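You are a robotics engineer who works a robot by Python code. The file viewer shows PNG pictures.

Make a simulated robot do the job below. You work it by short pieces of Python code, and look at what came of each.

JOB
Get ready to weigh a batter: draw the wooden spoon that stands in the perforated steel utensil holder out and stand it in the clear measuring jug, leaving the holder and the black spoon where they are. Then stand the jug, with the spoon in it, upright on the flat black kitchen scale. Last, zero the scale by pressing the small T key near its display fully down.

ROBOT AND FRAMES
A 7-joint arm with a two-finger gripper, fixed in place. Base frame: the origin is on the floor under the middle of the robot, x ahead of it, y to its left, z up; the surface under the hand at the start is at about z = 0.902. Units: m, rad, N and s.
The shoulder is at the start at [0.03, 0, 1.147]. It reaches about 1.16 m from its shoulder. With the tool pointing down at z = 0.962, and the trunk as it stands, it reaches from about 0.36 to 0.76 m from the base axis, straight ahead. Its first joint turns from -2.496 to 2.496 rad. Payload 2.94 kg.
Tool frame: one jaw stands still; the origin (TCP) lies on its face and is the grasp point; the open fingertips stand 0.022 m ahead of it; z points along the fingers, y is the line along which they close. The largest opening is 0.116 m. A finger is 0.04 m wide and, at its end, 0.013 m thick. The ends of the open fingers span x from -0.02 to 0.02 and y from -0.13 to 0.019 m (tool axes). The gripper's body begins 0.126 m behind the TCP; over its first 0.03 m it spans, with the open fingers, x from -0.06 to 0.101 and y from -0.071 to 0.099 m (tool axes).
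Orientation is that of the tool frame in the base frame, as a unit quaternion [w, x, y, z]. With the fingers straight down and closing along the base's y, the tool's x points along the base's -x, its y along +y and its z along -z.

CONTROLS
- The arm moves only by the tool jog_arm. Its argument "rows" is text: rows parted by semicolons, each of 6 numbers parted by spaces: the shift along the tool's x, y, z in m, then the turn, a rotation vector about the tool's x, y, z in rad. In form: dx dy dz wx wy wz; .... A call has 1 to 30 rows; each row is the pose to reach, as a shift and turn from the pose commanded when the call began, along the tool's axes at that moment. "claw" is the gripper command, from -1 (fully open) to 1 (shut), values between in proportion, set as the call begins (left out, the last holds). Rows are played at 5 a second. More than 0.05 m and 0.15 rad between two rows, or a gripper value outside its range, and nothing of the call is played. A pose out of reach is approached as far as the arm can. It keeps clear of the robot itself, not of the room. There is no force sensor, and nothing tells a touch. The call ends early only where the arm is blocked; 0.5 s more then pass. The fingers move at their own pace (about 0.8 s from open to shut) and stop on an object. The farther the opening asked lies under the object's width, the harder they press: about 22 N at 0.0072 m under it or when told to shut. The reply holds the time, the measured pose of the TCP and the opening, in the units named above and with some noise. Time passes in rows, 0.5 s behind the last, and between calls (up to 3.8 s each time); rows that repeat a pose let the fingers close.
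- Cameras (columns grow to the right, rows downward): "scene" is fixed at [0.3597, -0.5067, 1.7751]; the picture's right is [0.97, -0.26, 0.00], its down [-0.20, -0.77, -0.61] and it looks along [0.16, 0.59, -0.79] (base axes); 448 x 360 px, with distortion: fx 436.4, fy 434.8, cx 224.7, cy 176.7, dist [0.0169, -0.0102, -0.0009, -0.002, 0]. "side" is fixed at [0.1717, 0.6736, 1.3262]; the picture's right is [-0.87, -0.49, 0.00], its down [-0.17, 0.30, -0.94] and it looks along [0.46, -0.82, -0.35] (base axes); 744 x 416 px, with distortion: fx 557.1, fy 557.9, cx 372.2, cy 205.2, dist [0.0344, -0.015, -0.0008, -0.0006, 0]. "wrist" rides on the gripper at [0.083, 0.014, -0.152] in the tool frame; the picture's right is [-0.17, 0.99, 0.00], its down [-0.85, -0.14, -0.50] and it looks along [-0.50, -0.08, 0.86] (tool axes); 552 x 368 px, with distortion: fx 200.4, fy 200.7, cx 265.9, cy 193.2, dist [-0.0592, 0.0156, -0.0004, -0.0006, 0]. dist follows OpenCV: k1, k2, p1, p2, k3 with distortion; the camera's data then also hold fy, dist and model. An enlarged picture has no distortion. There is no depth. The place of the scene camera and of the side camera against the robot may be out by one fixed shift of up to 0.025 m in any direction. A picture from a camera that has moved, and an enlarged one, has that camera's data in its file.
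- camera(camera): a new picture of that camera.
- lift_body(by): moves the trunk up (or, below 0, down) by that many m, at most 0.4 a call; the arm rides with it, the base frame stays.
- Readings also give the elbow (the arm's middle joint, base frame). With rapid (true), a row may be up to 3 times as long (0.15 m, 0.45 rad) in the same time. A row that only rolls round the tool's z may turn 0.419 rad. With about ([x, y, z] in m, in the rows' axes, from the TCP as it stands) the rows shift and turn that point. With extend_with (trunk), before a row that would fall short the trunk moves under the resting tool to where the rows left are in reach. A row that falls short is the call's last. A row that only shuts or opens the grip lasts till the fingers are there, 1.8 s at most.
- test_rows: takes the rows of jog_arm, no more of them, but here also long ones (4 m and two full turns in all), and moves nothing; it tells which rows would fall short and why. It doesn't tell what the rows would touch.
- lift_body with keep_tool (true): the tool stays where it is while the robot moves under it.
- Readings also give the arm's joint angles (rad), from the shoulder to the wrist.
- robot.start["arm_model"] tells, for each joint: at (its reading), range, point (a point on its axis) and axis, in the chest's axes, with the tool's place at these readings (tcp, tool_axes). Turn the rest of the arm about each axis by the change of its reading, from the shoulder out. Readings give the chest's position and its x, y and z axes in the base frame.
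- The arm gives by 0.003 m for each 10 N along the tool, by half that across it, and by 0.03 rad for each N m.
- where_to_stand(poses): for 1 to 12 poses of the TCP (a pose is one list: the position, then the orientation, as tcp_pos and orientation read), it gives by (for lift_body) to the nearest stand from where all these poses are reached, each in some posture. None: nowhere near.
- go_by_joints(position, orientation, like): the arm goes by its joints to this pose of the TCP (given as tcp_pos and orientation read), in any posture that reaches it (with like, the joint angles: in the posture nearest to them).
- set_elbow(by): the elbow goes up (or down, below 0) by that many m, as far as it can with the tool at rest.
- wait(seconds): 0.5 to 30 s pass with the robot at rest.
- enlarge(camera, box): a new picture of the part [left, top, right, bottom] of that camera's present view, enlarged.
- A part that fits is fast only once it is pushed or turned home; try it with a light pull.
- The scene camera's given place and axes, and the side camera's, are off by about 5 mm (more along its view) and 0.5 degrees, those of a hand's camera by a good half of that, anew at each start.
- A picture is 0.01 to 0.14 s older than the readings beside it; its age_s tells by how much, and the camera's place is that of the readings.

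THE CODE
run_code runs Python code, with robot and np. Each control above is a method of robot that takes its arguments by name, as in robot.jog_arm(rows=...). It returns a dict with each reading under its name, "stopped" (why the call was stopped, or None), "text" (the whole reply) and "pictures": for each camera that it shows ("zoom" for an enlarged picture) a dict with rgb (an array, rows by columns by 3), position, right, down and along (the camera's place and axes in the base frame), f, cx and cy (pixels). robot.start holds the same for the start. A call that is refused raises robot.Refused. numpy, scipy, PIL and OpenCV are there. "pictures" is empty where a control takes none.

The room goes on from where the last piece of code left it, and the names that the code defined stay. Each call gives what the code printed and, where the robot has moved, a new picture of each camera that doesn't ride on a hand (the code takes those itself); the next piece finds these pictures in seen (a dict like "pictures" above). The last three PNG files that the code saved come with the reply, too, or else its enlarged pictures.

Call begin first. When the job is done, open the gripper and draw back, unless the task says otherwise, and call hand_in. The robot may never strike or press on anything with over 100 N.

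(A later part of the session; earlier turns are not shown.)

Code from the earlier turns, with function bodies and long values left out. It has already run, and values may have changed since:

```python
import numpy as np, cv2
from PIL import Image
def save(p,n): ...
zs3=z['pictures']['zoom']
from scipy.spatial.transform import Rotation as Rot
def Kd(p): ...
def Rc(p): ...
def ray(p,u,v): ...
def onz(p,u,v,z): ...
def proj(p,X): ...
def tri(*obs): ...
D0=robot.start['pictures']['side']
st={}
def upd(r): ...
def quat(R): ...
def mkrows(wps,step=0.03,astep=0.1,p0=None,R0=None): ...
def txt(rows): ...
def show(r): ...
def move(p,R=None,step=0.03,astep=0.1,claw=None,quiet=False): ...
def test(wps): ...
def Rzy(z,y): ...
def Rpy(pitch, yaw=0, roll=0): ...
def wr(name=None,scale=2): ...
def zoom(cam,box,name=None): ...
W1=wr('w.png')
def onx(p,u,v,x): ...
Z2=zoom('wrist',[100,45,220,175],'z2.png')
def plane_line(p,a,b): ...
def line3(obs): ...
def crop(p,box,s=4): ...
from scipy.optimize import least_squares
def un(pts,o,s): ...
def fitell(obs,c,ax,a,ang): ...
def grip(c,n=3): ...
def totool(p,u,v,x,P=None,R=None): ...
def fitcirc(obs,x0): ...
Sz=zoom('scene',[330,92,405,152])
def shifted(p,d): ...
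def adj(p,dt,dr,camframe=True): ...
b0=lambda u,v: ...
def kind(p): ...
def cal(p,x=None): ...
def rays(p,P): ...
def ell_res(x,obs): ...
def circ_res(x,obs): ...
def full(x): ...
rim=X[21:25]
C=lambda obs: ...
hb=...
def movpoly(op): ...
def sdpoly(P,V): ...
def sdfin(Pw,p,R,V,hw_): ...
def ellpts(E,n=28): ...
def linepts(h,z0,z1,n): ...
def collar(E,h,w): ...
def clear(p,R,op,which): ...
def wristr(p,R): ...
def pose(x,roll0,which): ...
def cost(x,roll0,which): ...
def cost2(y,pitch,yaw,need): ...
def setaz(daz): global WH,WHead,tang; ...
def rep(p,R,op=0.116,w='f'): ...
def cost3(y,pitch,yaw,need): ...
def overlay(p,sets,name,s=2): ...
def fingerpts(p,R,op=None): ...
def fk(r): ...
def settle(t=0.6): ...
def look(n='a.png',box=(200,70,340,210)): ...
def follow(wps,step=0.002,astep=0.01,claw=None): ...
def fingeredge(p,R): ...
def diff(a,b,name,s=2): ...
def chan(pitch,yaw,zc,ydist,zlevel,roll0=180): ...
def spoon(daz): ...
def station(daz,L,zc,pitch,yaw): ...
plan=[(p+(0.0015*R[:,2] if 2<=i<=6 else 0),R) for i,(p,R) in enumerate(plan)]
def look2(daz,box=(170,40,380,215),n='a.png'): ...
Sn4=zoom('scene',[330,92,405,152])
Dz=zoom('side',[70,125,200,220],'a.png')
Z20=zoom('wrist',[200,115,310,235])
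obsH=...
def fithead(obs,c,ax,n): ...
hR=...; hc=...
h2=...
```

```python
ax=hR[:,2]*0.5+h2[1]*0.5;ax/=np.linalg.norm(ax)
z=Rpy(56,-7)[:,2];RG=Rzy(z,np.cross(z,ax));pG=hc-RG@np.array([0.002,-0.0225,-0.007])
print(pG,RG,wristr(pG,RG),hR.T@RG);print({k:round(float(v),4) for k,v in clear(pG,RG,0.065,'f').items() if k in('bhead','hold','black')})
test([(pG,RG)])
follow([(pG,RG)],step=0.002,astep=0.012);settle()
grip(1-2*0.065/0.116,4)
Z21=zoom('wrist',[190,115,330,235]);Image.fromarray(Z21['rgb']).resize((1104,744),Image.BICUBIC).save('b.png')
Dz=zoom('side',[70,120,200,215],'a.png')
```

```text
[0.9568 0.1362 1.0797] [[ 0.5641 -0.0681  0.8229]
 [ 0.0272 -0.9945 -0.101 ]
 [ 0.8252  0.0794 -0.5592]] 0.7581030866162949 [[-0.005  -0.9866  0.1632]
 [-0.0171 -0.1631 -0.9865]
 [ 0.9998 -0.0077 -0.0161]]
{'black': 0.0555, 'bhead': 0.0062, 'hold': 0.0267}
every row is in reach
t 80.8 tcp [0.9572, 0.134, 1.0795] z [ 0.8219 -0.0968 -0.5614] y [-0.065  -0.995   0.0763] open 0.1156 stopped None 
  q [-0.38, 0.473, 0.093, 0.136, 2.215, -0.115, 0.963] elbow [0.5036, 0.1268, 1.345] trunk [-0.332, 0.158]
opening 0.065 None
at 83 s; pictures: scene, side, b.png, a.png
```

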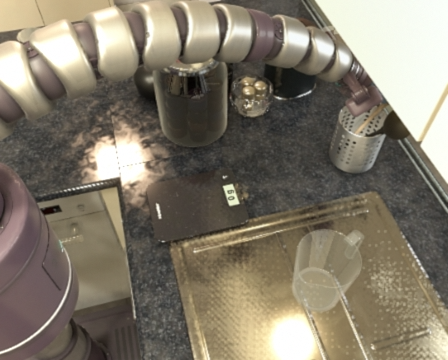

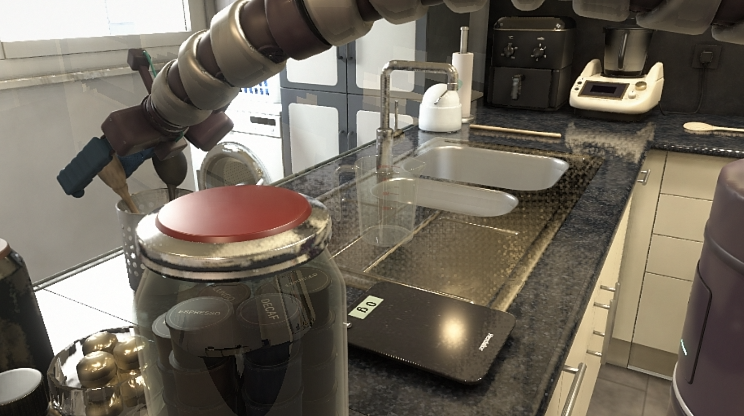

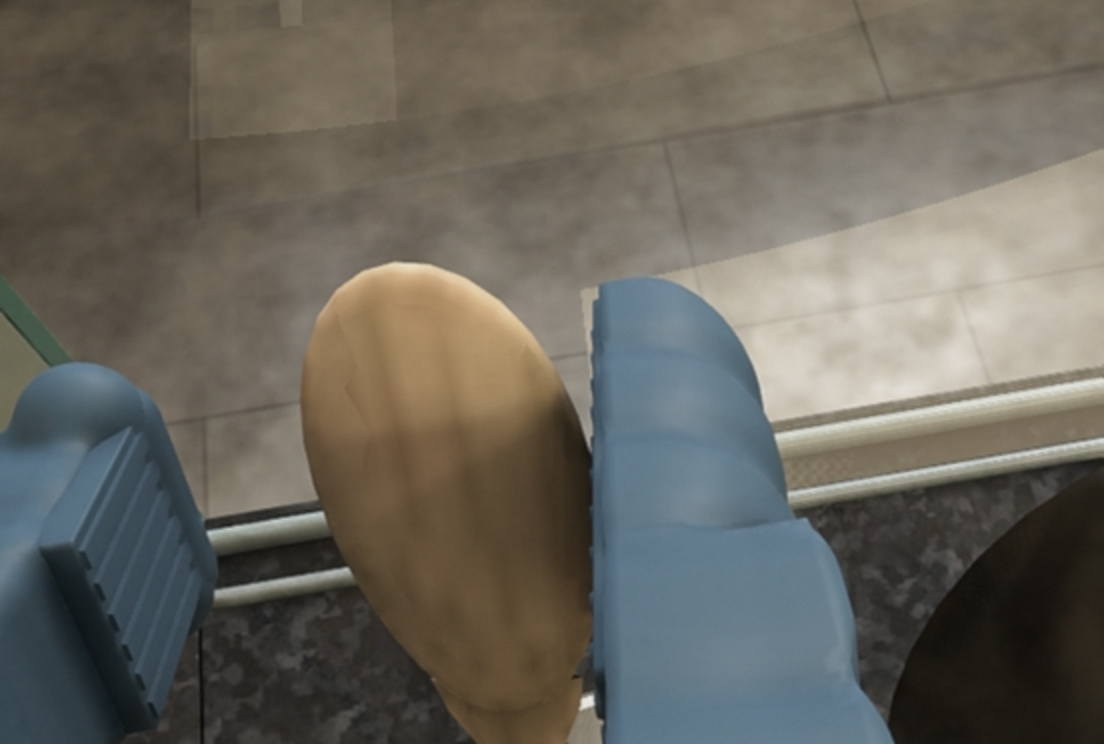

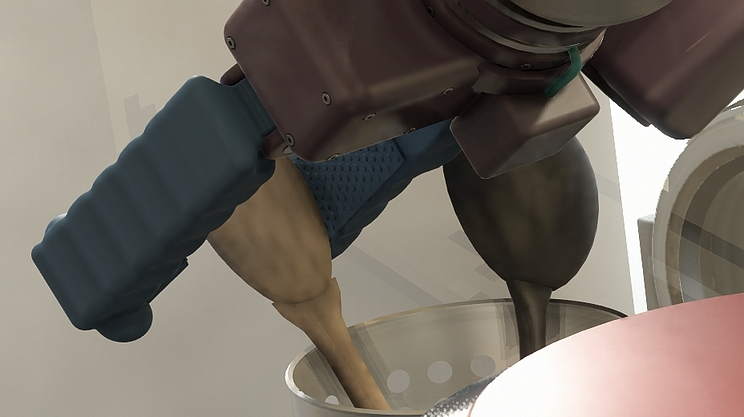

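```python
obsH=[(Z21,un([(400,262),(345,285),(312,335),(301,400),(316,490),(350,575),(395,640),(435,685),(515,713),(572,675),(585,440),(555,365),(505,305),(450,273)],(0,0),2)),
(Dz,[(207,238),(222,260),(248,285),(272,300),(300,303),(325,288),(331,262),(326,225),(312,190),(292,160)])]
hc,hR=fithead(obsH,hc,hR[:,2],hR[:,1]);print((hc-st['p'])@st['R'],hR.T@st['R'])
for u,v in [(135,428),(43,545)]: print('pad upper',totool(cal(Z21),u/2,v/2,0.015))
for u,v in [(205,590),(157,728)]: print('pad lower',totool(cal(Z21),u/2,v/2,-0.015))
print(movpoly(0.04)[:5],movpoly(0.065)[:5])
```

```text
c [0.9535 0.1593 1.0829] w [ 0.1764  0.9715 -0.1586] n [-0.8153  0.2345  0.5294] ax [0.5515 0.0359 0.8334] rms 0.00061
[ 0.0012 -0.0241 -0.0076] [[-0.0024 -0.9903  0.1391]
 [-0.0202 -0.1391 -0.9901]
 [ 0.9998 -0.0052 -0.0197]]
pad upper [ 0.015  -0.0717  0.0067]
pad upper [ 0.015  -0.0735 -0.0243]
pad lower [-0.015  -0.0712  0.0072]
pad lower [-0.015  -0.0688 -0.0258]
[[-0.0417  0.0162]
 [-0.0395  0.0122]
 [-0.04   -0.0039]
 [-0.0448 -0.0263]
 [-0.0492 -0.028 ]] [[-0.0674  0.0169]
 [-0.0645  0.0135]
 [-0.0619 -0.0024]
 [-0.0623 -0.0254]
 [-0.0664 -0.0278]]
at 83 s; pictures: none, as the robot has not moved
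```

```python
R=st['R'];follow([(st['p']+0.003*R[:,2]-0.002*R[:,1],R)],step=0.001)
cl=lambda w:1-2*w/0.116
for w in (0.052,0.044,0.038,0.030): grip(cl(w),3)
settle();print(st['r']['opening'])
Z22=zoom('wrist',[190,115,330,235]);Image.fromarray(Z22['rgb']).resize((1104,744),Image.BICUBIC).save('b.png')
Dz=zoom('side',[70,120,200,215],'a.png')
```

```text
t 84.3 tcp [0.9601, 0.1376, 1.079] z [ 0.8195 -0.1014 -0.564 ] y [-0.0686 -0.9945  0.0791] open 0.065 stopped None 
  q [-0.347, 0.478, 0.066, 0.129, 2.251, -0.124, 0.939] elbow [0.5048, 0.128, 1.341] trunk [-0.332, 0.158]
opening 0.0519 None
opening 0.044 None
opening 0.0383 None
opening 0.0343 None
0.0343
at 90 s; pictures: scene, side, b.png, a.png
```

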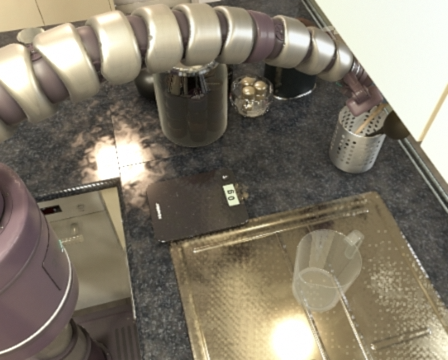

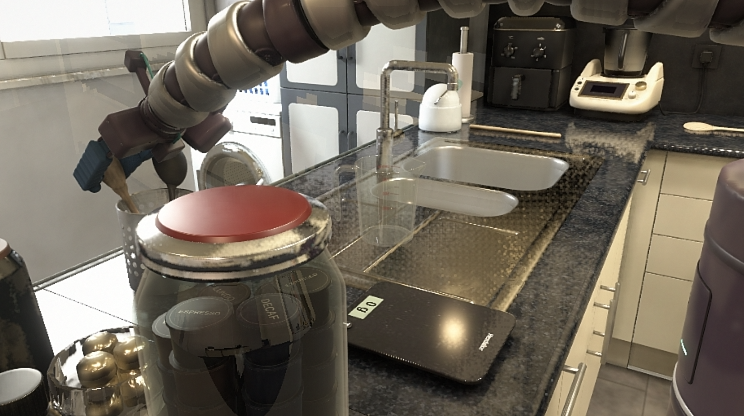

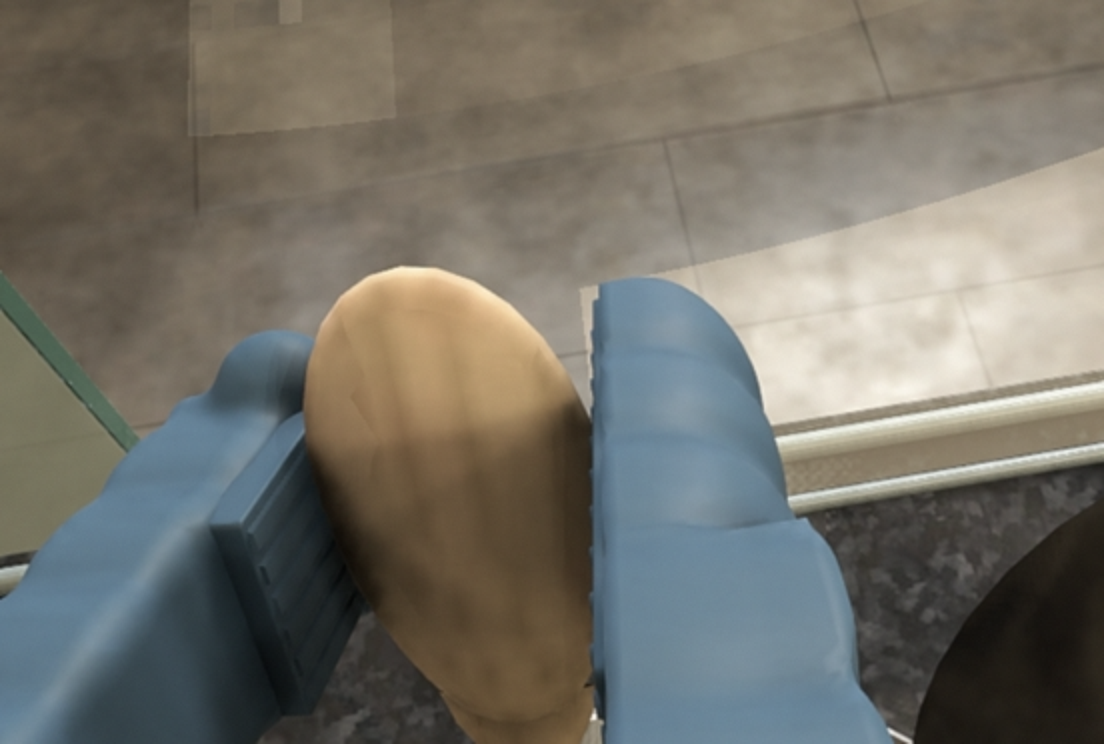

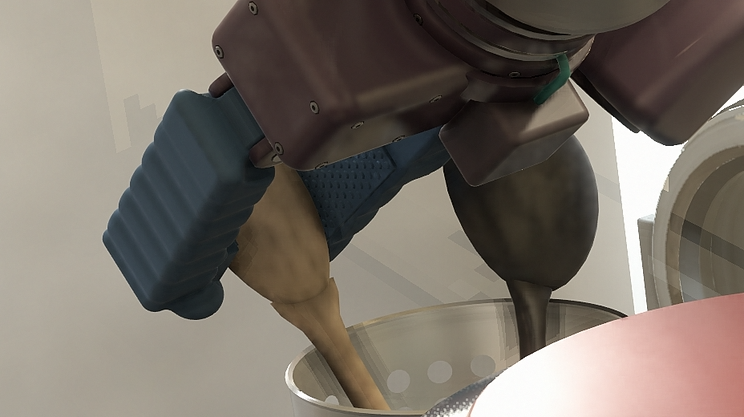

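```python
grip(cl(0.024),4);settle()
R0g=st['R'].copy();p0g=st['p'].copy()
footT=R0g.T@(hc-0.207*ax-p0g);footT[1]=-0.0195;axT=R0g.T@ax;print(footT,axT,p0g+R0g@footT)
def spoonpose(foot,tilt,yaw=-7,lean_az=2):
    a=np.array([np.sin(np.radians(tilt))*np.cos(np.radians(lean_az)),np.sin(np.radians(tilt))*np.sin(np.radians(lean_az)),np.cos(np.radians(tilt))])
    h=np.array([np.cos(np.radians(yaw)),np.sin(np.radians(yaw)),0]);n=np.array([-h[1],h[0],0]);z=np.cross(n,a);z/=np.linalg.norm(z)
    R=Rzy(z,np.cross(z,a));k=np.cross(R@axT,a);R=Rot.from_rotvec(k).as_matrix()@R
    return np.array(foot)-R@footT,R
f0=p0g+R0g@footT
w1=(p0g+0.02*ax+[-0.002,0,0.002],R0g);w2=spoonpose([0.866,0.157,0.95],24)
print(w1[0],w2);test([w1,w2])
follow([w1],step=0.003);
Z23=zoom('wrist',[190,115,330,235]);diff(Z22,Z23,'b.png')
Sn5=zoom('scene',[330,92,405,152]);diff(Sz,Sn5,'a.png')
```

```text
opening 0.0336 None
[-0.2058 -0.0195 -0.0075] [ 0.9999  0.0039 -0.0144] [0.8381 0.1518 0.9112]
[0.9691 0.1385 1.0963] (array([0.9573, 0.1402, 1.1348]), array([[ 0.4199, -0.0946,  0.9026],
       [ 0.0165, -0.9936, -0.1118],
       [ 0.9074,  0.0618, -0.4157]]))
every row is in reach
t 94.1 tcp [0.9677, 0.1401, 1.0971] z [ 0.8197 -0.1013 -0.5638] y [-0.066  -0.9944  0.0827] open 0.0336 stopped None 
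  q [-0.255, 0.482, 0.002, 0.105, 2.372, -0.15, 0.836] elbow [0.5081, 0.1272, 1.3453] trunk [-0.332, 0.158]
at 94 s; pictures: scene, side, b.png, a.png
```

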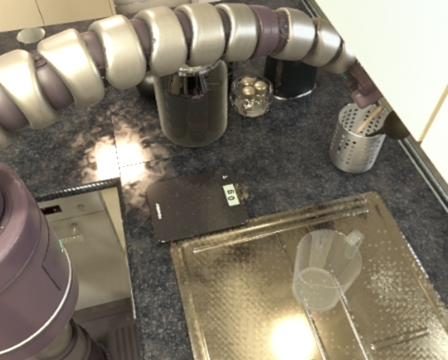

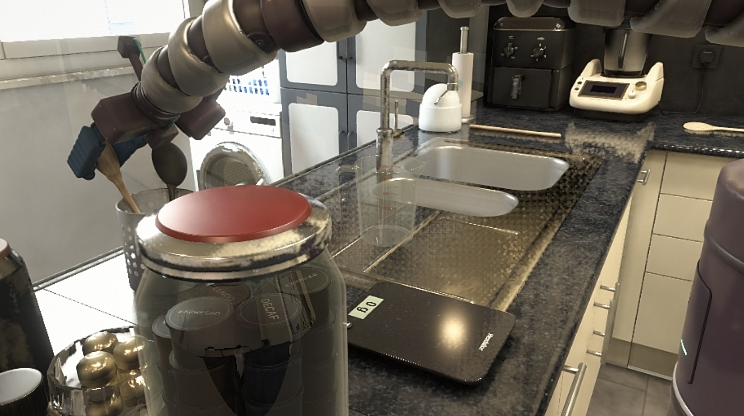

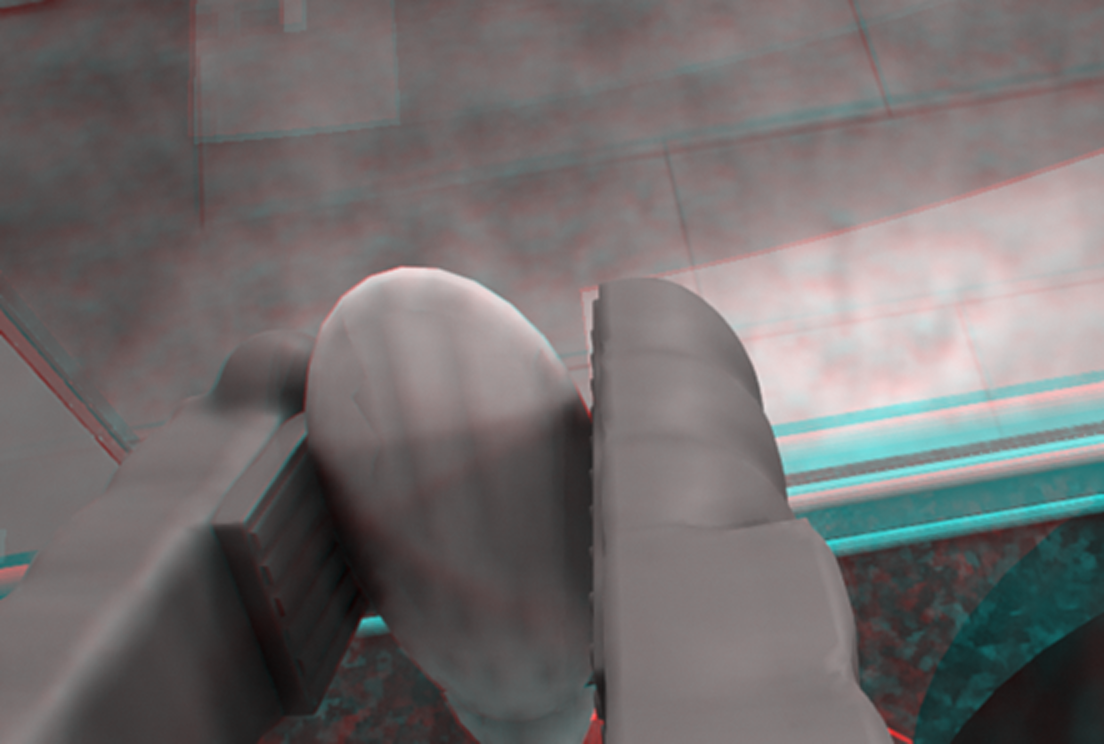

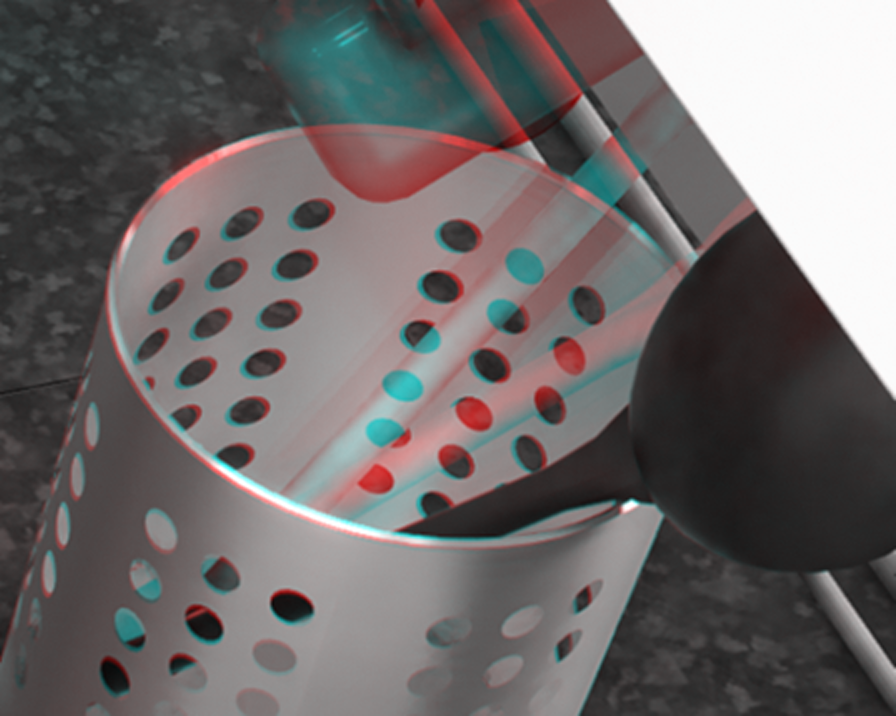

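```python
w3=spoonpose([0.872,0.158,0.965],12)
follow([w2,w3],step=0.005,astep=0.025)
r=upd(robot.lift_body(by=-0.14,keep_tool=True)); show(r)
w4=spoonpose([0.872,0.158,1.07],2)
print(w4[0]);test([w4])
```

```text
t 99.5 tcp [0.9225, 0.1378, 1.1636] z [ 0.9683 -0.1197 -0.2192] y [-0.116  -0.9928  0.03  ] open 0.0336 stopped None 
  q [-1.243, 0.574, 0.632, 0.056, 1.066, -0.028, 2.213] elbow [0.4076, 0.185, 1.2913] trunk [-0.332, 0.158]
t 102.3 tcp [0.9232, 0.1364, 1.1658] z [ 0.9681 -0.1213 -0.2191] y [-0.1172 -0.9926  0.0316] open 0.0336 stopped None 
  q [-1.094, 0.354, 0.567, 0.147, 0.799, -0.101, 1.908] elbow [0.4125, 0.1435, 1.3045] trunk [-0.213, 0.277]
[0.8872 0.1384 1.2753]
every row is in reach
at 102 s; pictures: scene, side
```

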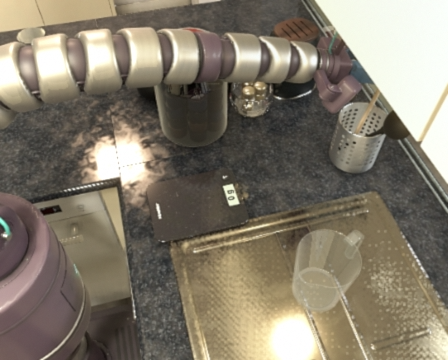

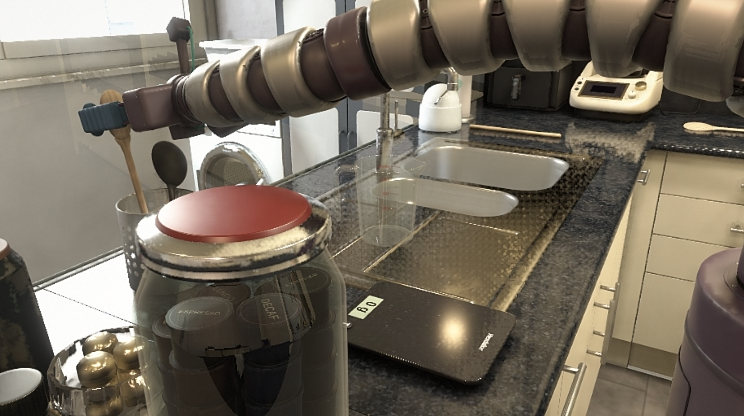

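```python
move(*w4,step=0.012,astep=0.03)
w5=spoonpose([0.79,0.13,1.085],2)
move(*w5,step=0.015,astep=0.03);settle()
Sn5=zoom('scene',[330,92,405,152]);diff(Sz,Sn5,'a.png')
Dz=zoom('side',[110,30,260,200],'b.png')
Sj=zoom('scene',[280,220,380,320]);Image.fromarray(Sj['rgb']).resize((896,716),Image.BICUBIC).save('c.png')
```

```text
t 104.8 tcp [0.8845, 0.1382, 1.2732] z [ 0.9915 -0.1201 -0.0491] y [-0.1199 -0.9928  0.0072] open 0.0336 stopped None 
  q [-0.958, 0.225, 0.534, 0.274, 0.311, -0.234, 2.136] elbow [0.3859, 0.0865, 1.3722] trunk [-0.213, 0.277]
t 106.5 tcp [0.8073, 0.1137, 1.2911] z [ 0.9918 -0.1186 -0.0476] y [-0.1184 -0.9929  0.0085] open 0.0336 stopped None 
  q [-0.709, 0.133, 0.513, 0.435, 0.227, -0.346, 2.098] elbow [0.3506, 0.0153, 1.4061] trunk [-0.213, 0.277]
at 108 s; pictures: scene, side, a.png, b.png, c.png
```

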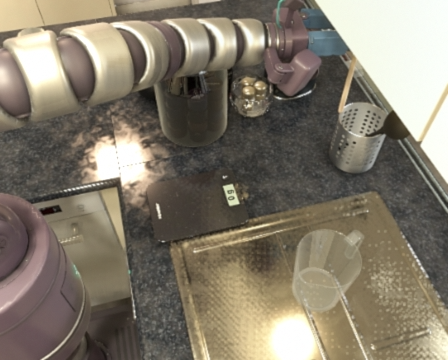

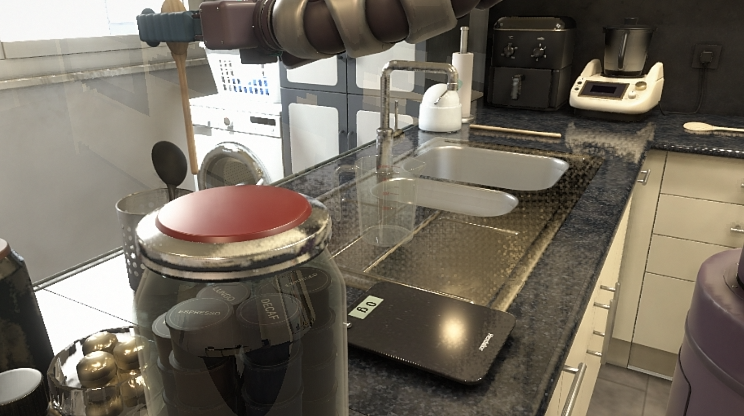

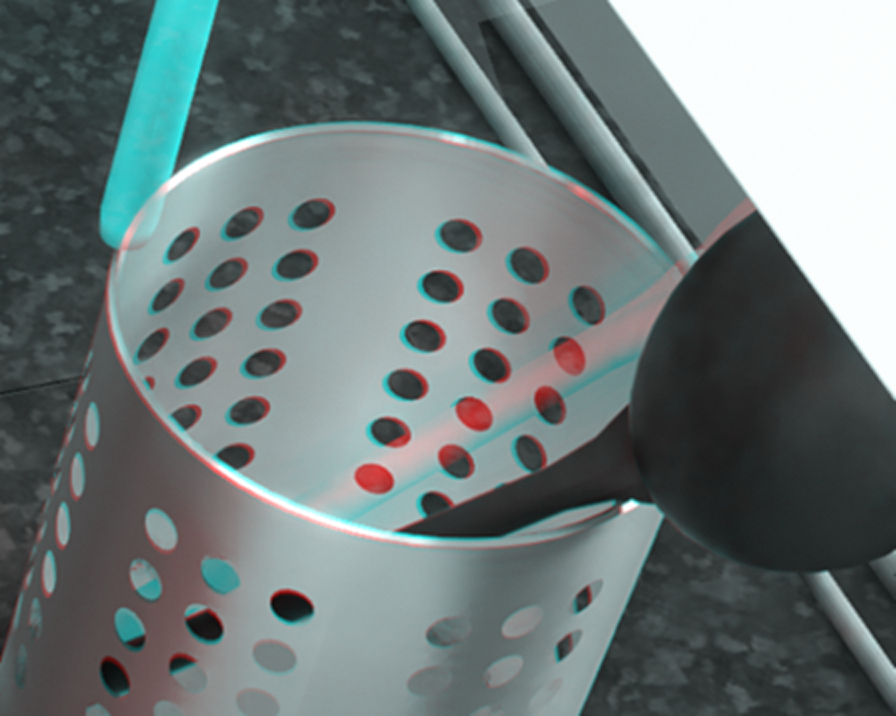

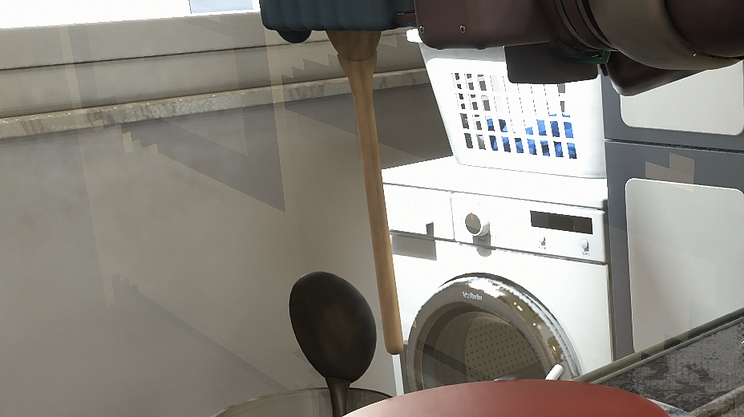

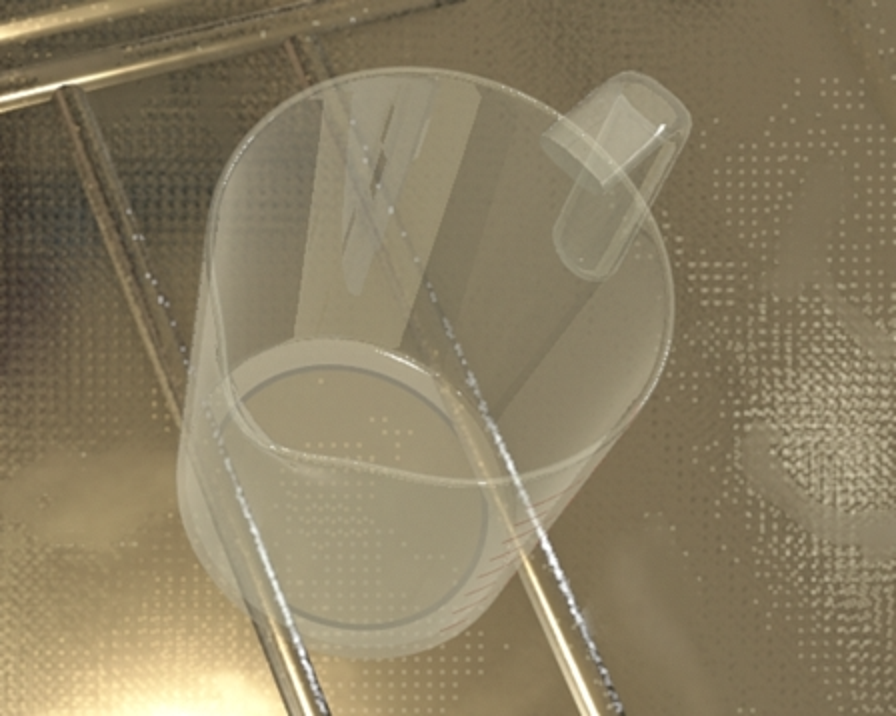

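```python
foot=tri(*C([(Sn5,63,119),(Dz,395,352)]));print('foot',foot,(foot[0]-st['p'])@st['R'],footT)
Dj=zoom('side',[330,140,440,255]);crop(Dj,[140,0,610,417],2).save('a.png')
crop(Z2,[130,30,450,350],3).save('b.png')
Wj=zoom('wrist',[380,180,552,340],'c.png')
```

```text
foot (array([0.8013, 0.1278, 1.0872]), [0.0005, 0.0005]) [-0.2042 -0.0176  0.0026] [-0.2058 -0.0195 -0.0075]
at 108 s; pictures: a.png, b.png, c.png
```

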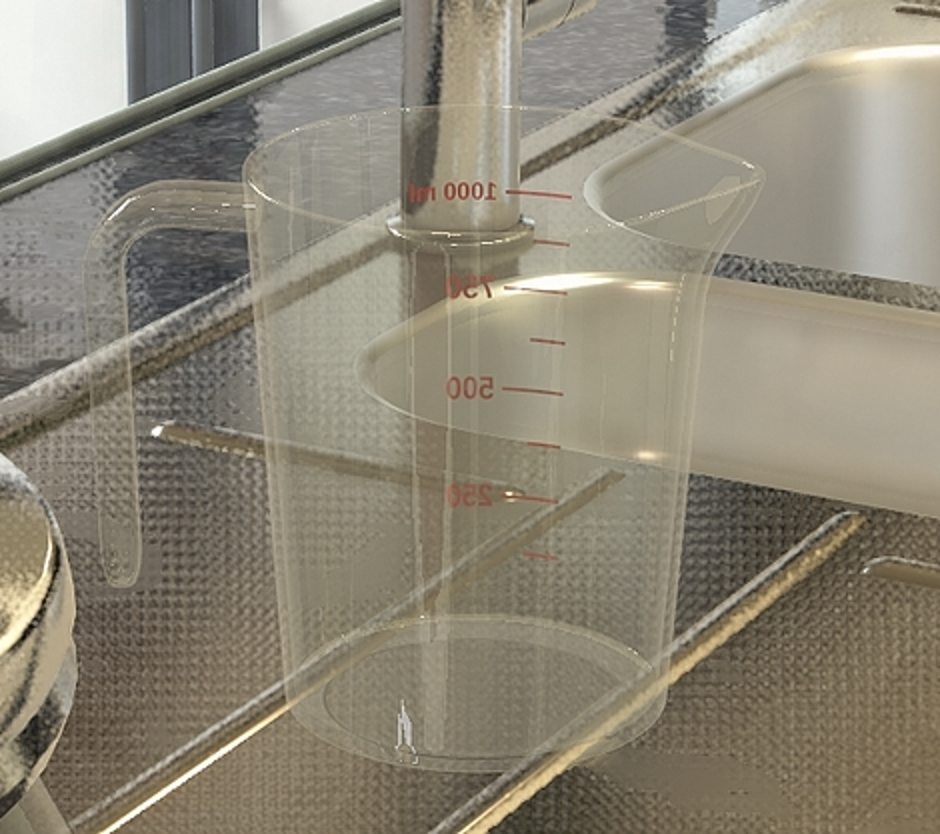

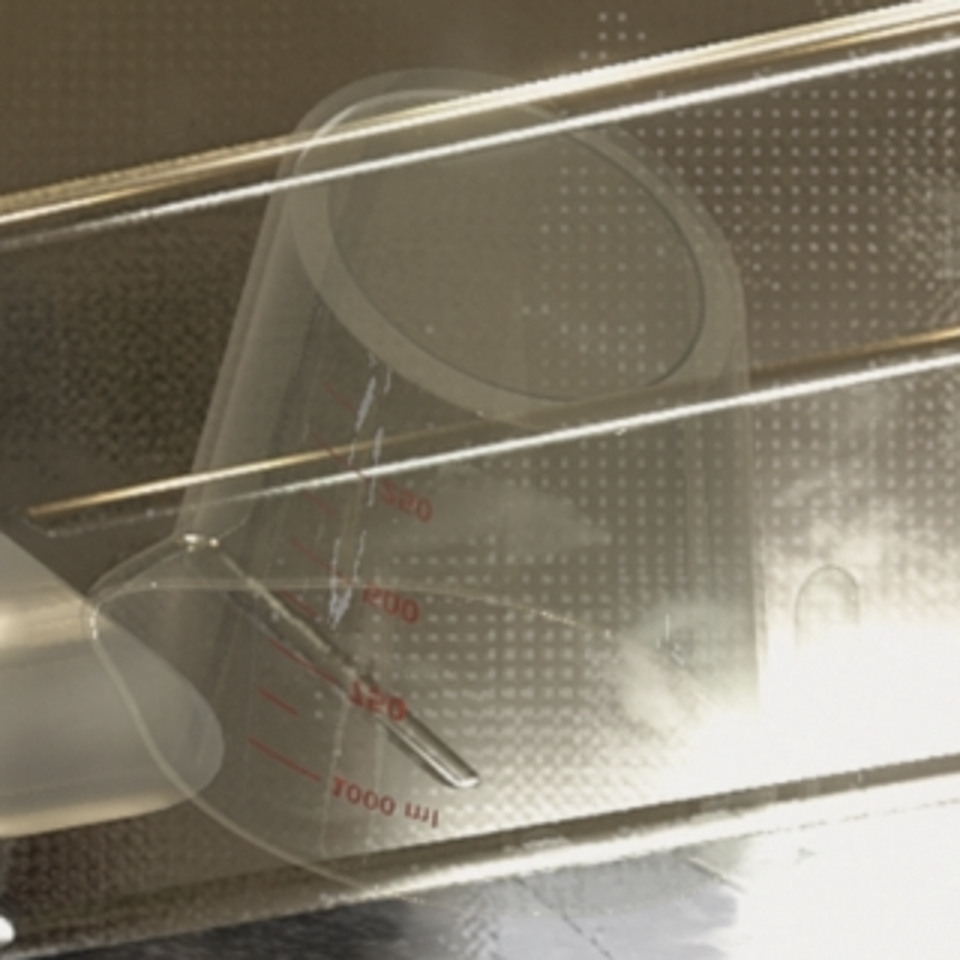

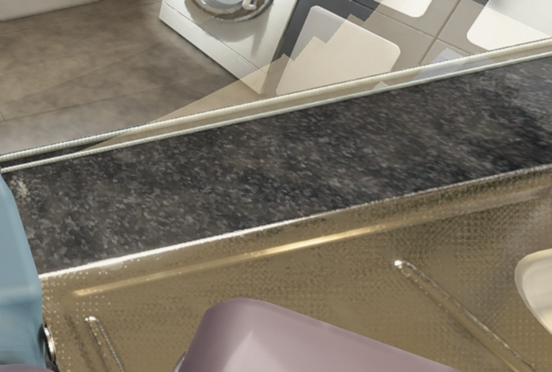

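```python
oD=((140,0),2);oS=((0,0),2);oW=((130,30),3)
jrim=[(Sj,un([(213,230),(222,175),(265,115),(330,78),(410,68),(490,84),(560,120),(630,183),(665,250),(672,320),(652,385),(605,440),(545,473),(490,482)],*oS)),
(Dj,un([(245,175),(260,150),(320,122),(400,107),(480,104),(560,108),(262,197),(330,224),(420,240),(500,241),(570,236)],*oD)),
(Z2,un([(440,593),(540,613),(610,637),(680,675),(215,820),(280,860),(340,885)],*oW))]
jr=least_squares(lambda x:circ_res(x,C(jrim)),[0.645,-0.185,1.05,0.057],x_scale=0.01);print('rim',jr.x,np.std(jr.fun));jr=jr.x
jin=[(Sj,un([(240,395),(280,373),(330,366),(400,382),(460,430),(487,500),(470,570),(425,612),(360,628),(300,615)],*oS)),
(Dj,un([(323,700),(345,668),(400,645),(470,636),(560,648),(615,675),(350,728),(440,755)],*oD)),
(Z2,un([(328,200),(345,270),(400,335),(480,382),(570,400),(650,385),(695,345),(703,290),(680,230),(630,170),(575,135)],*oW))]
ji=least_squares(lambda x:circ_res(x,C(jin)),[0.645,-0.185,0.91,0.04],x_scale=0.01);print('inner floor',ji.x,np.std(ji.fun));ji=ji.x
jout=[(Sj,un([(178,490),(190,545),(225,595),(310,650),(380,659),(440,640)],*oS)),(Dj,un([(290,715),(330,748),(400,767),(480,773),(600,757),(655,725)],*oD)),(Z2,un([(300,130),(350,83),(430,67),(520,82),(620,128),(700,205),(738,270)],*oW))]
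jo=least_squares(lambda x:circ_res(np.r_[ji[:2],x],C(jout)),[0.905,0.045],x_scale=0.01);print('outer base',jo.x,np.std(jo.fun))
U=lambda p,u,v,o:(p,)+un([(u,v)],*o)[0]
print('spout',tri(*C([U(Sj,272,447,oS),U(Dj,763,172,oD),U(Z2,92,605,oW)])))
print('handle end',tri(*C([U(Sj,590,262,oS),U(Dj,120,580,oD),U(Z2,828,575,oW)])))
print('handle knee',tri(*C([U(Sj,655,100,oS),U(Dj,112,215,oD)])))
print('handle root',tri(*C([U(Sj,580,152,oS),U(Dj,250,205,oD)])))
print('1000 mark',tri(*C([U(Dj,506,191,oD),U(Z2,320,780,oW)])))
for n,(u,v) in dict(a=(35,115),b=(70,297),c=(363,235),d=(310,58)).items(): print('scale',onz(cal(zs3),u,v,0.92))
```

```text
rim [ 0.648  -0.1851  1.0476  0.0594] 0.0008897625376881705
inner floor [ 0.6469 -0.1849  0.904   0.0408] 0.0008687273550339702
outer base [0.905 0.05 ] 0.0011466651712389248
spout (array([ 0.5882, -0.2201,  1.0455]), [0.0004, 0.0017, 0.0021])
handle end (array([ 0.7349, -0.1463,  0.9321]), [0.0006, 0.0013, 0.0018])
handle knee (array([ 0.733 , -0.1455,  1.0318]), [0.0027, 0.0027])
handle root (array([ 0.702 , -0.1586,  1.0368]), [0.0006, 0.0006])
1000 mark (array([ 0.6733, -0.2438,  1.0221]), [0.0016, 0.0016])
scale [0.3421 0.1666 0.92  ]
scale [0.3424 0.0034 0.92  ]
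scale [ 0.5534 -0.0009  0.92  ]
scale [0.5598 0.1661 0.92  ]
at 108 s; pictures: none, as the robot has not moved
```

```python
print('tap base',tri(*C([(D0,385,131),(W1,95,163)])),'tap knee',tri(*C([(D0,388,66),(W1,84,243)])))
footT=np.array([-0.2045,-0.018,0.001]);headT=np.array([0.001,-0.0195,-0.0105]);axT=(headT-footT)/np.linalg.norm(headT-footT)
JC=np.array([0.6475,-0.185])
w6=spoonpose([0.70,-0.03,1.085],3,-15,-15);w7=spoonpose([0.645,-0.183,1.08],4,-28,-28)
e=np.array([np.cos(np.radians(-28)),np.sin(np.radians(-28))])
w8=spoonpose(np.r_[JC-0.02*e,0.97],12,-28,-28);w9=spoonpose(np.r_[JC-0.038*e,0.908],30,-28,-28)
print(w7[0],w8[0],w9[0]);test([w6,w7,w8,w9])
```

```text
tap base (array([ 0.7314, -0.3805,  1.037 ]), [0.0344, 0.0344]) tap knee (array([ 0.8299, -0.5201,  1.1706]), [0.0065, 0.0065])
[ 0.6576 -0.2118  1.2829] [ 0.6672 -0.2175  1.1675] [ 0.7029 -0.2365  1.0795]
every row is in reach
at 108 s; pictures: scene, side
```

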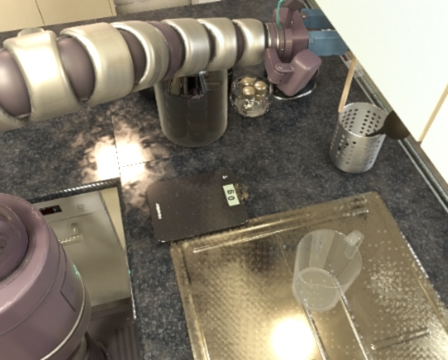

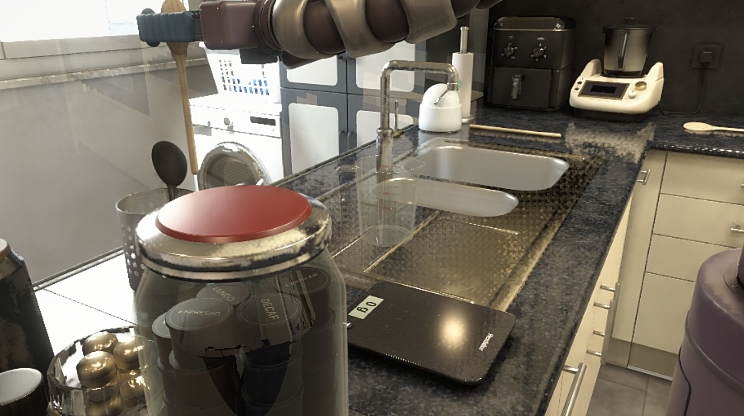

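```python
move(*w6,step=0.02,astep=0.04,quiet=True);move(*w7,step=0.02,astep=0.04);settle()
def circ(c,r,z,n=40):
    t=np.linspace(0,2*np.pi,n,endpoint=False);return np.c_[c[0]+r*np.cos(t),c[1]+r*np.sin(t),np.full(n,z)]
def jugview(sb=(275,205,395,320),db=(320,70,450,255)):
    p,R=st['p'],st['R'];sp=p+np.array([footT+s*(headT-footT) for s in np.linspace(0,1,8)])@R.T
    sets=[(circ(JC,0.059,1.0476),(0,255,0)),(circ(JC,0.045,0.905),(0,0,255)),(sp,(255,0,0))]
    a=zoom('scene',sb);overlay(a,sets,'a.png');b=zoom('side',db);overlay(b,sets,'b.png');return a,b
Sa,Da=jugview()
```

```text
t 113.1 tcp [0.6575, -0.2133, 1.2845] z [ 0.8761 -0.4663 -0.1226] y [-0.4707 -0.8823 -0.0072] open 0.0336 stopped None 
  q [0.12, 0.045, 0.52, 0.604, 0.192, -0.391, 2.051] elbow [0.2144, -0.1724, 1.4254] trunk [-0.213, 0.277]
at 114 s; pictures: scene, side, a.png, b.png
```

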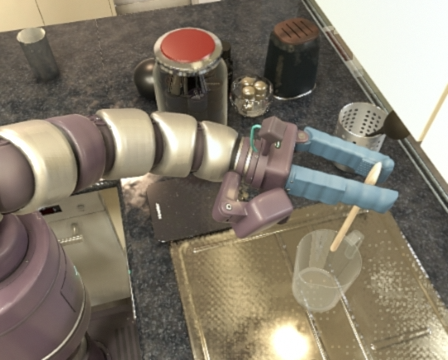

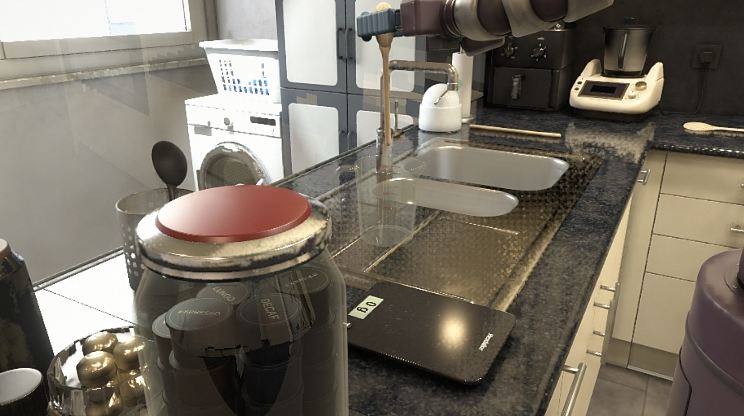

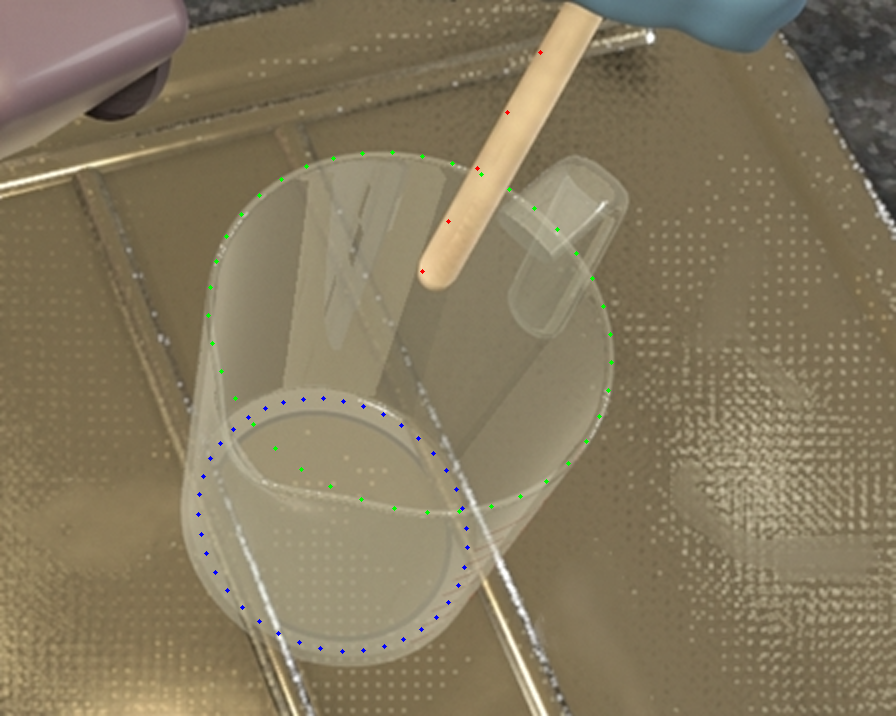

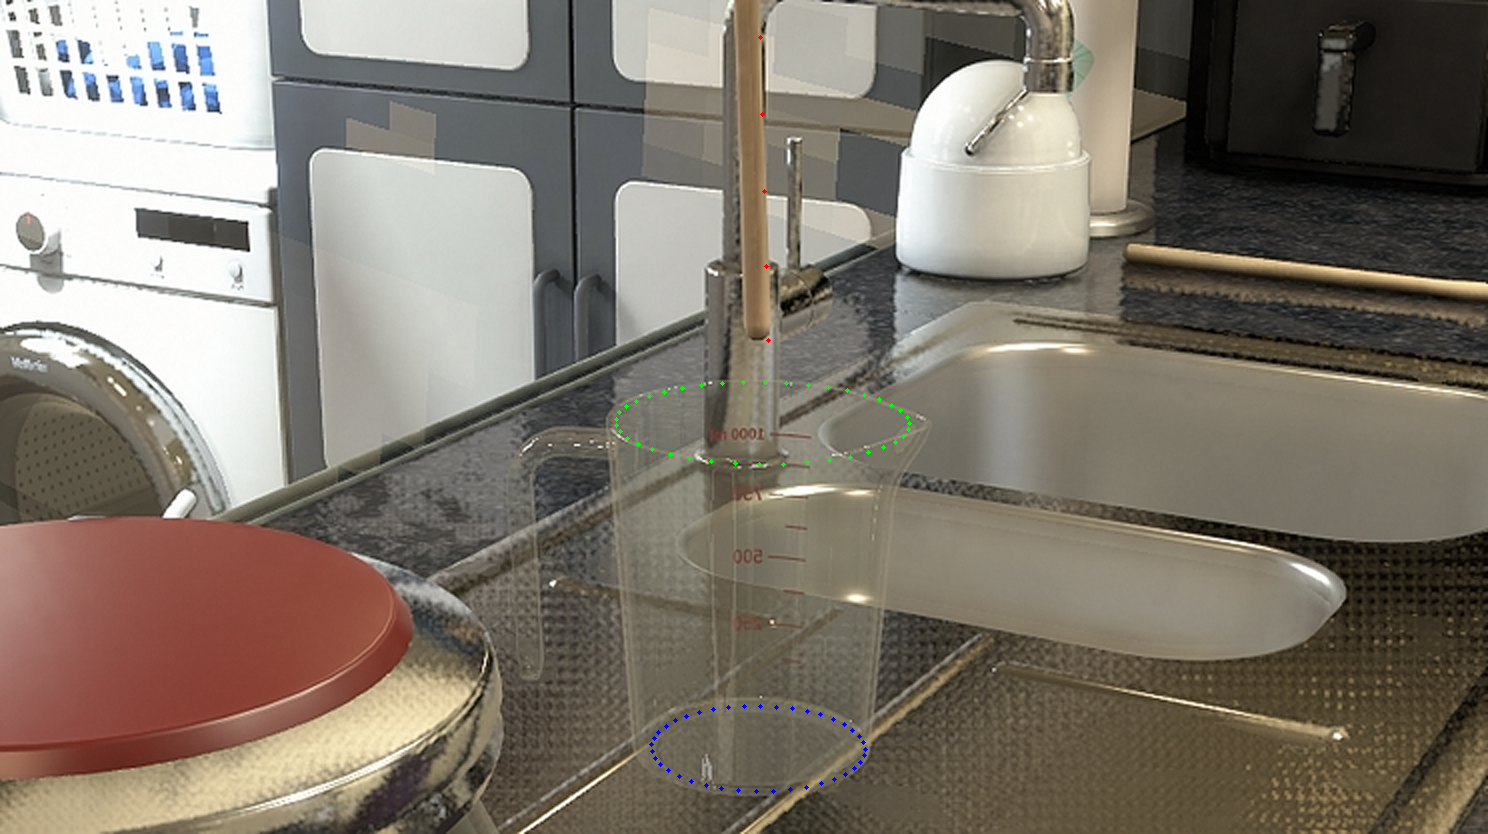

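```python
ft=tri(*C([(Sa,218,137),(Da,378.5,168.5)]));print(ft,(ft[0]-st['p'])@st['R'])
ln=line3(C([(Sa,(218,134),(290,7)),(Da,(378.5,160),(373.5,10))]));print(ln,ln[1]@st['R'])
footT=(ft[0]-st['p'])@st['R'];axT=ln[1]@st['R'];headT=footT+0.206*axT;print(footT,headT)
w8=spoonpose(np.r_[JC-0.012*e,0.975],12,-28,-28);w9=spoonpose(np.r_[JC-0.033*e,0.922],27,-28,-28)
test([w8,w9])
move(*w8,step=0.012,astep=0.025,quiet=True);move(*w9,step=0.007,astep=0.025);settle()
Sa,Da=jugview(sb=(275,205,415,320),db=(310,100,450,255))
```

```text
(array([ 0.6498, -0.1863,  1.0809]), [0.0009, 0.0009]) [-0.2045 -0.0189  0.0059]
(array([ 0.6476, -0.1839,  1.05  ]), array([ 0.0683, -0.0326,  0.9971]), array([-0.,  0.]), array([-0.,  0.])) [ 0.9988 -0.0088 -0.0482]
[-0.2045 -0.0189  0.0059] [ 0.0013 -0.0208 -0.004 ]
every row is in reach
t 119.5 tcp [0.6936, -0.2327, 1.1032] z [ 0.768  -0.4071 -0.4944] y [-0.476  -0.8793 -0.0154] open 0.0336 stopped None 
  q [0.031, 0.14, 0.457, 0.518, 0.489, -0.269, 2.056] elbow [0.2942, -0.1695, 1.3986] trunk [-0.213, 0.277]
at 121 s; pictures: scene, side, a.png, b.png
```

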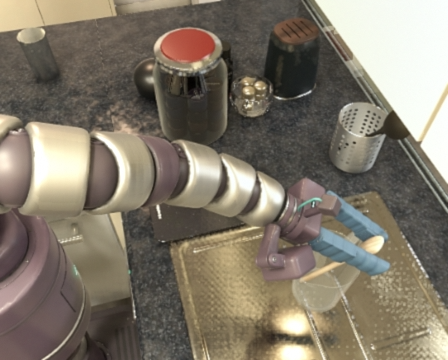

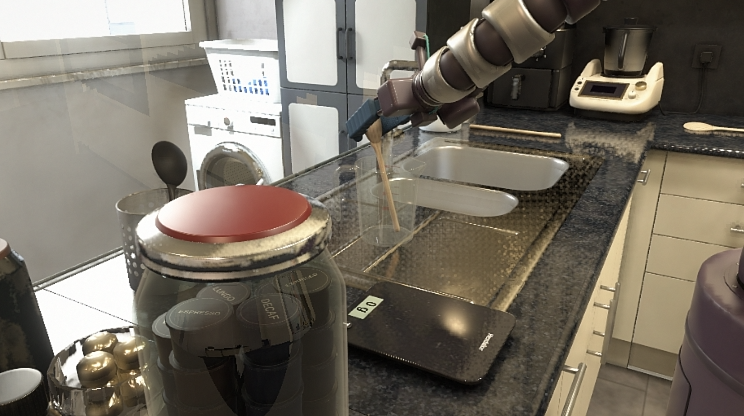

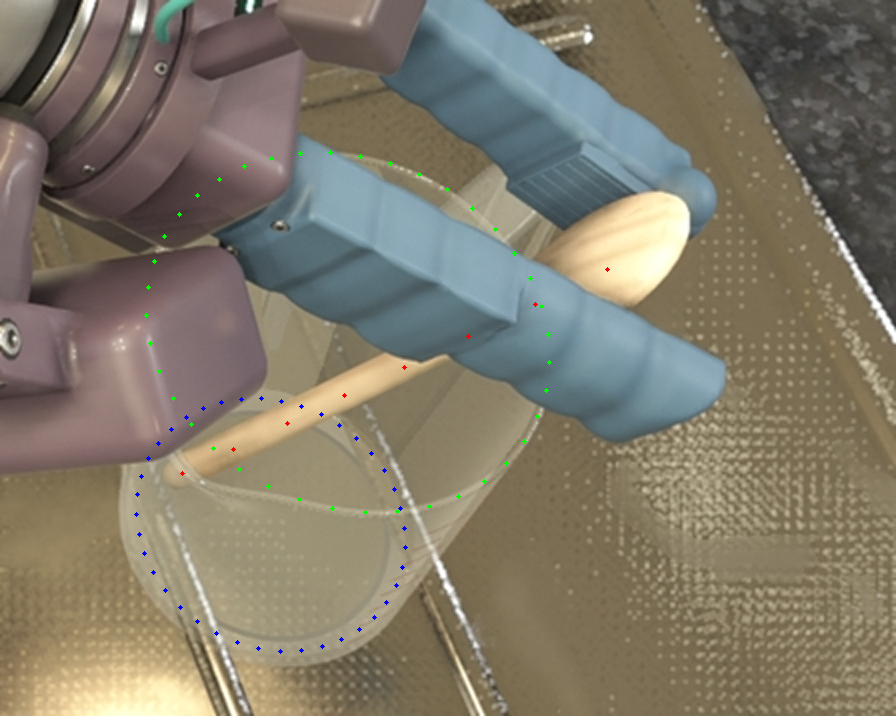

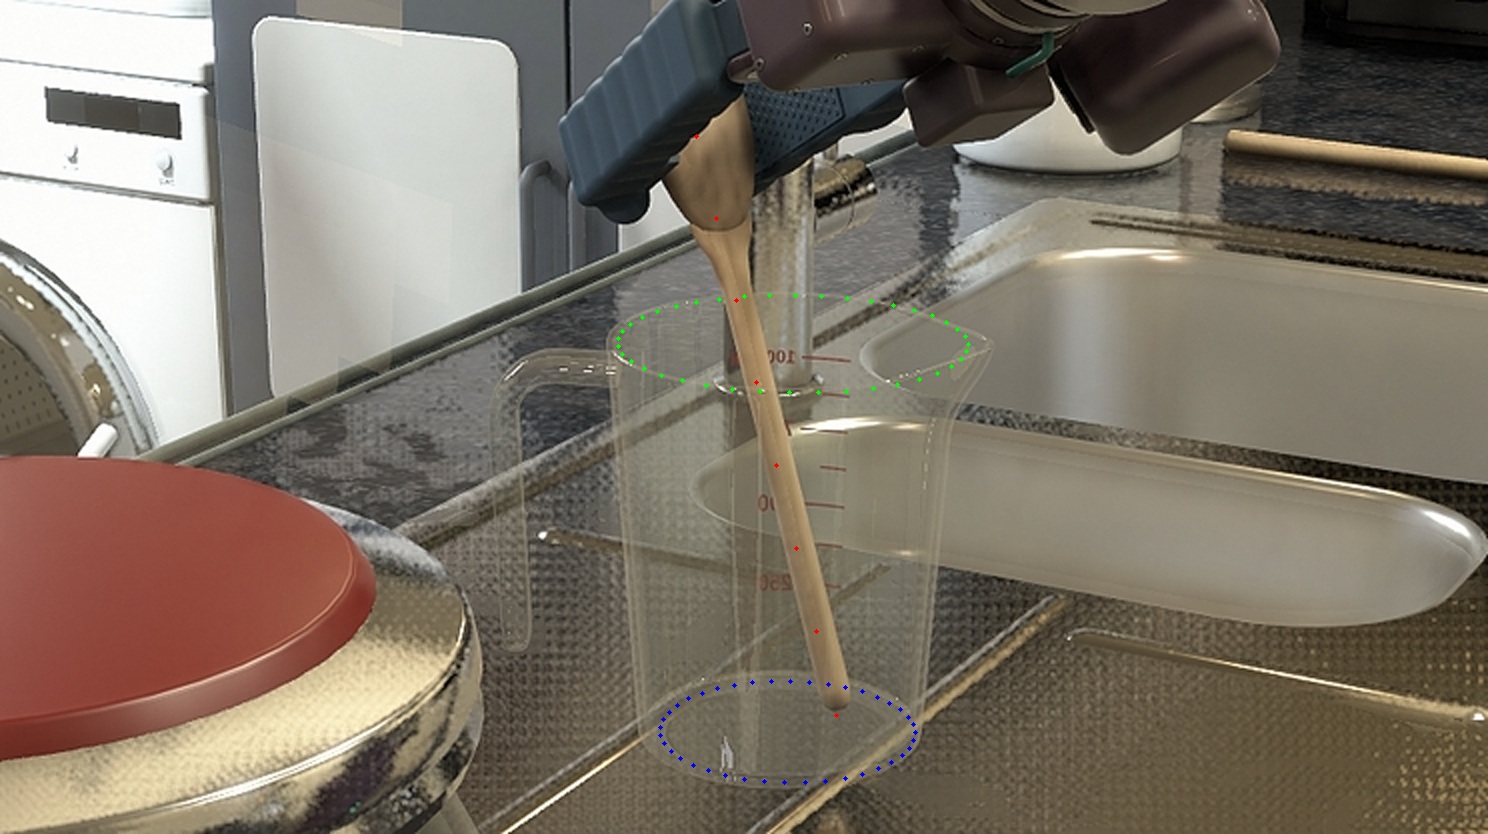

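```python
w10=spoonpose(np.r_[JC-0.038*e,0.9105],32.5,-28,-28)
follow([w10],step=0.002,astep=0.01);settle()
Sa,Da=jugview(sb=(275,205,415,320),db=(310,110,450,255))
Zj=zoom('wrist',[150,120,380,345],'c.png')
```

```text
t 123.6 tcp [0.7036, -0.238, 1.0802] z [ 0.7211 -0.3858 -0.5754] y [-0.4719 -0.8816 -0.0002] open 0.0336 stopped None 
  q [0.019, 0.162, 0.391, 0.482, 0.696, -0.211, 1.988] elbow [0.317, -0.1548, 1.4054] trunk [-0.213, 0.277]
at 125 s; pictures: scene, side, a.png, b.png, c.png
```

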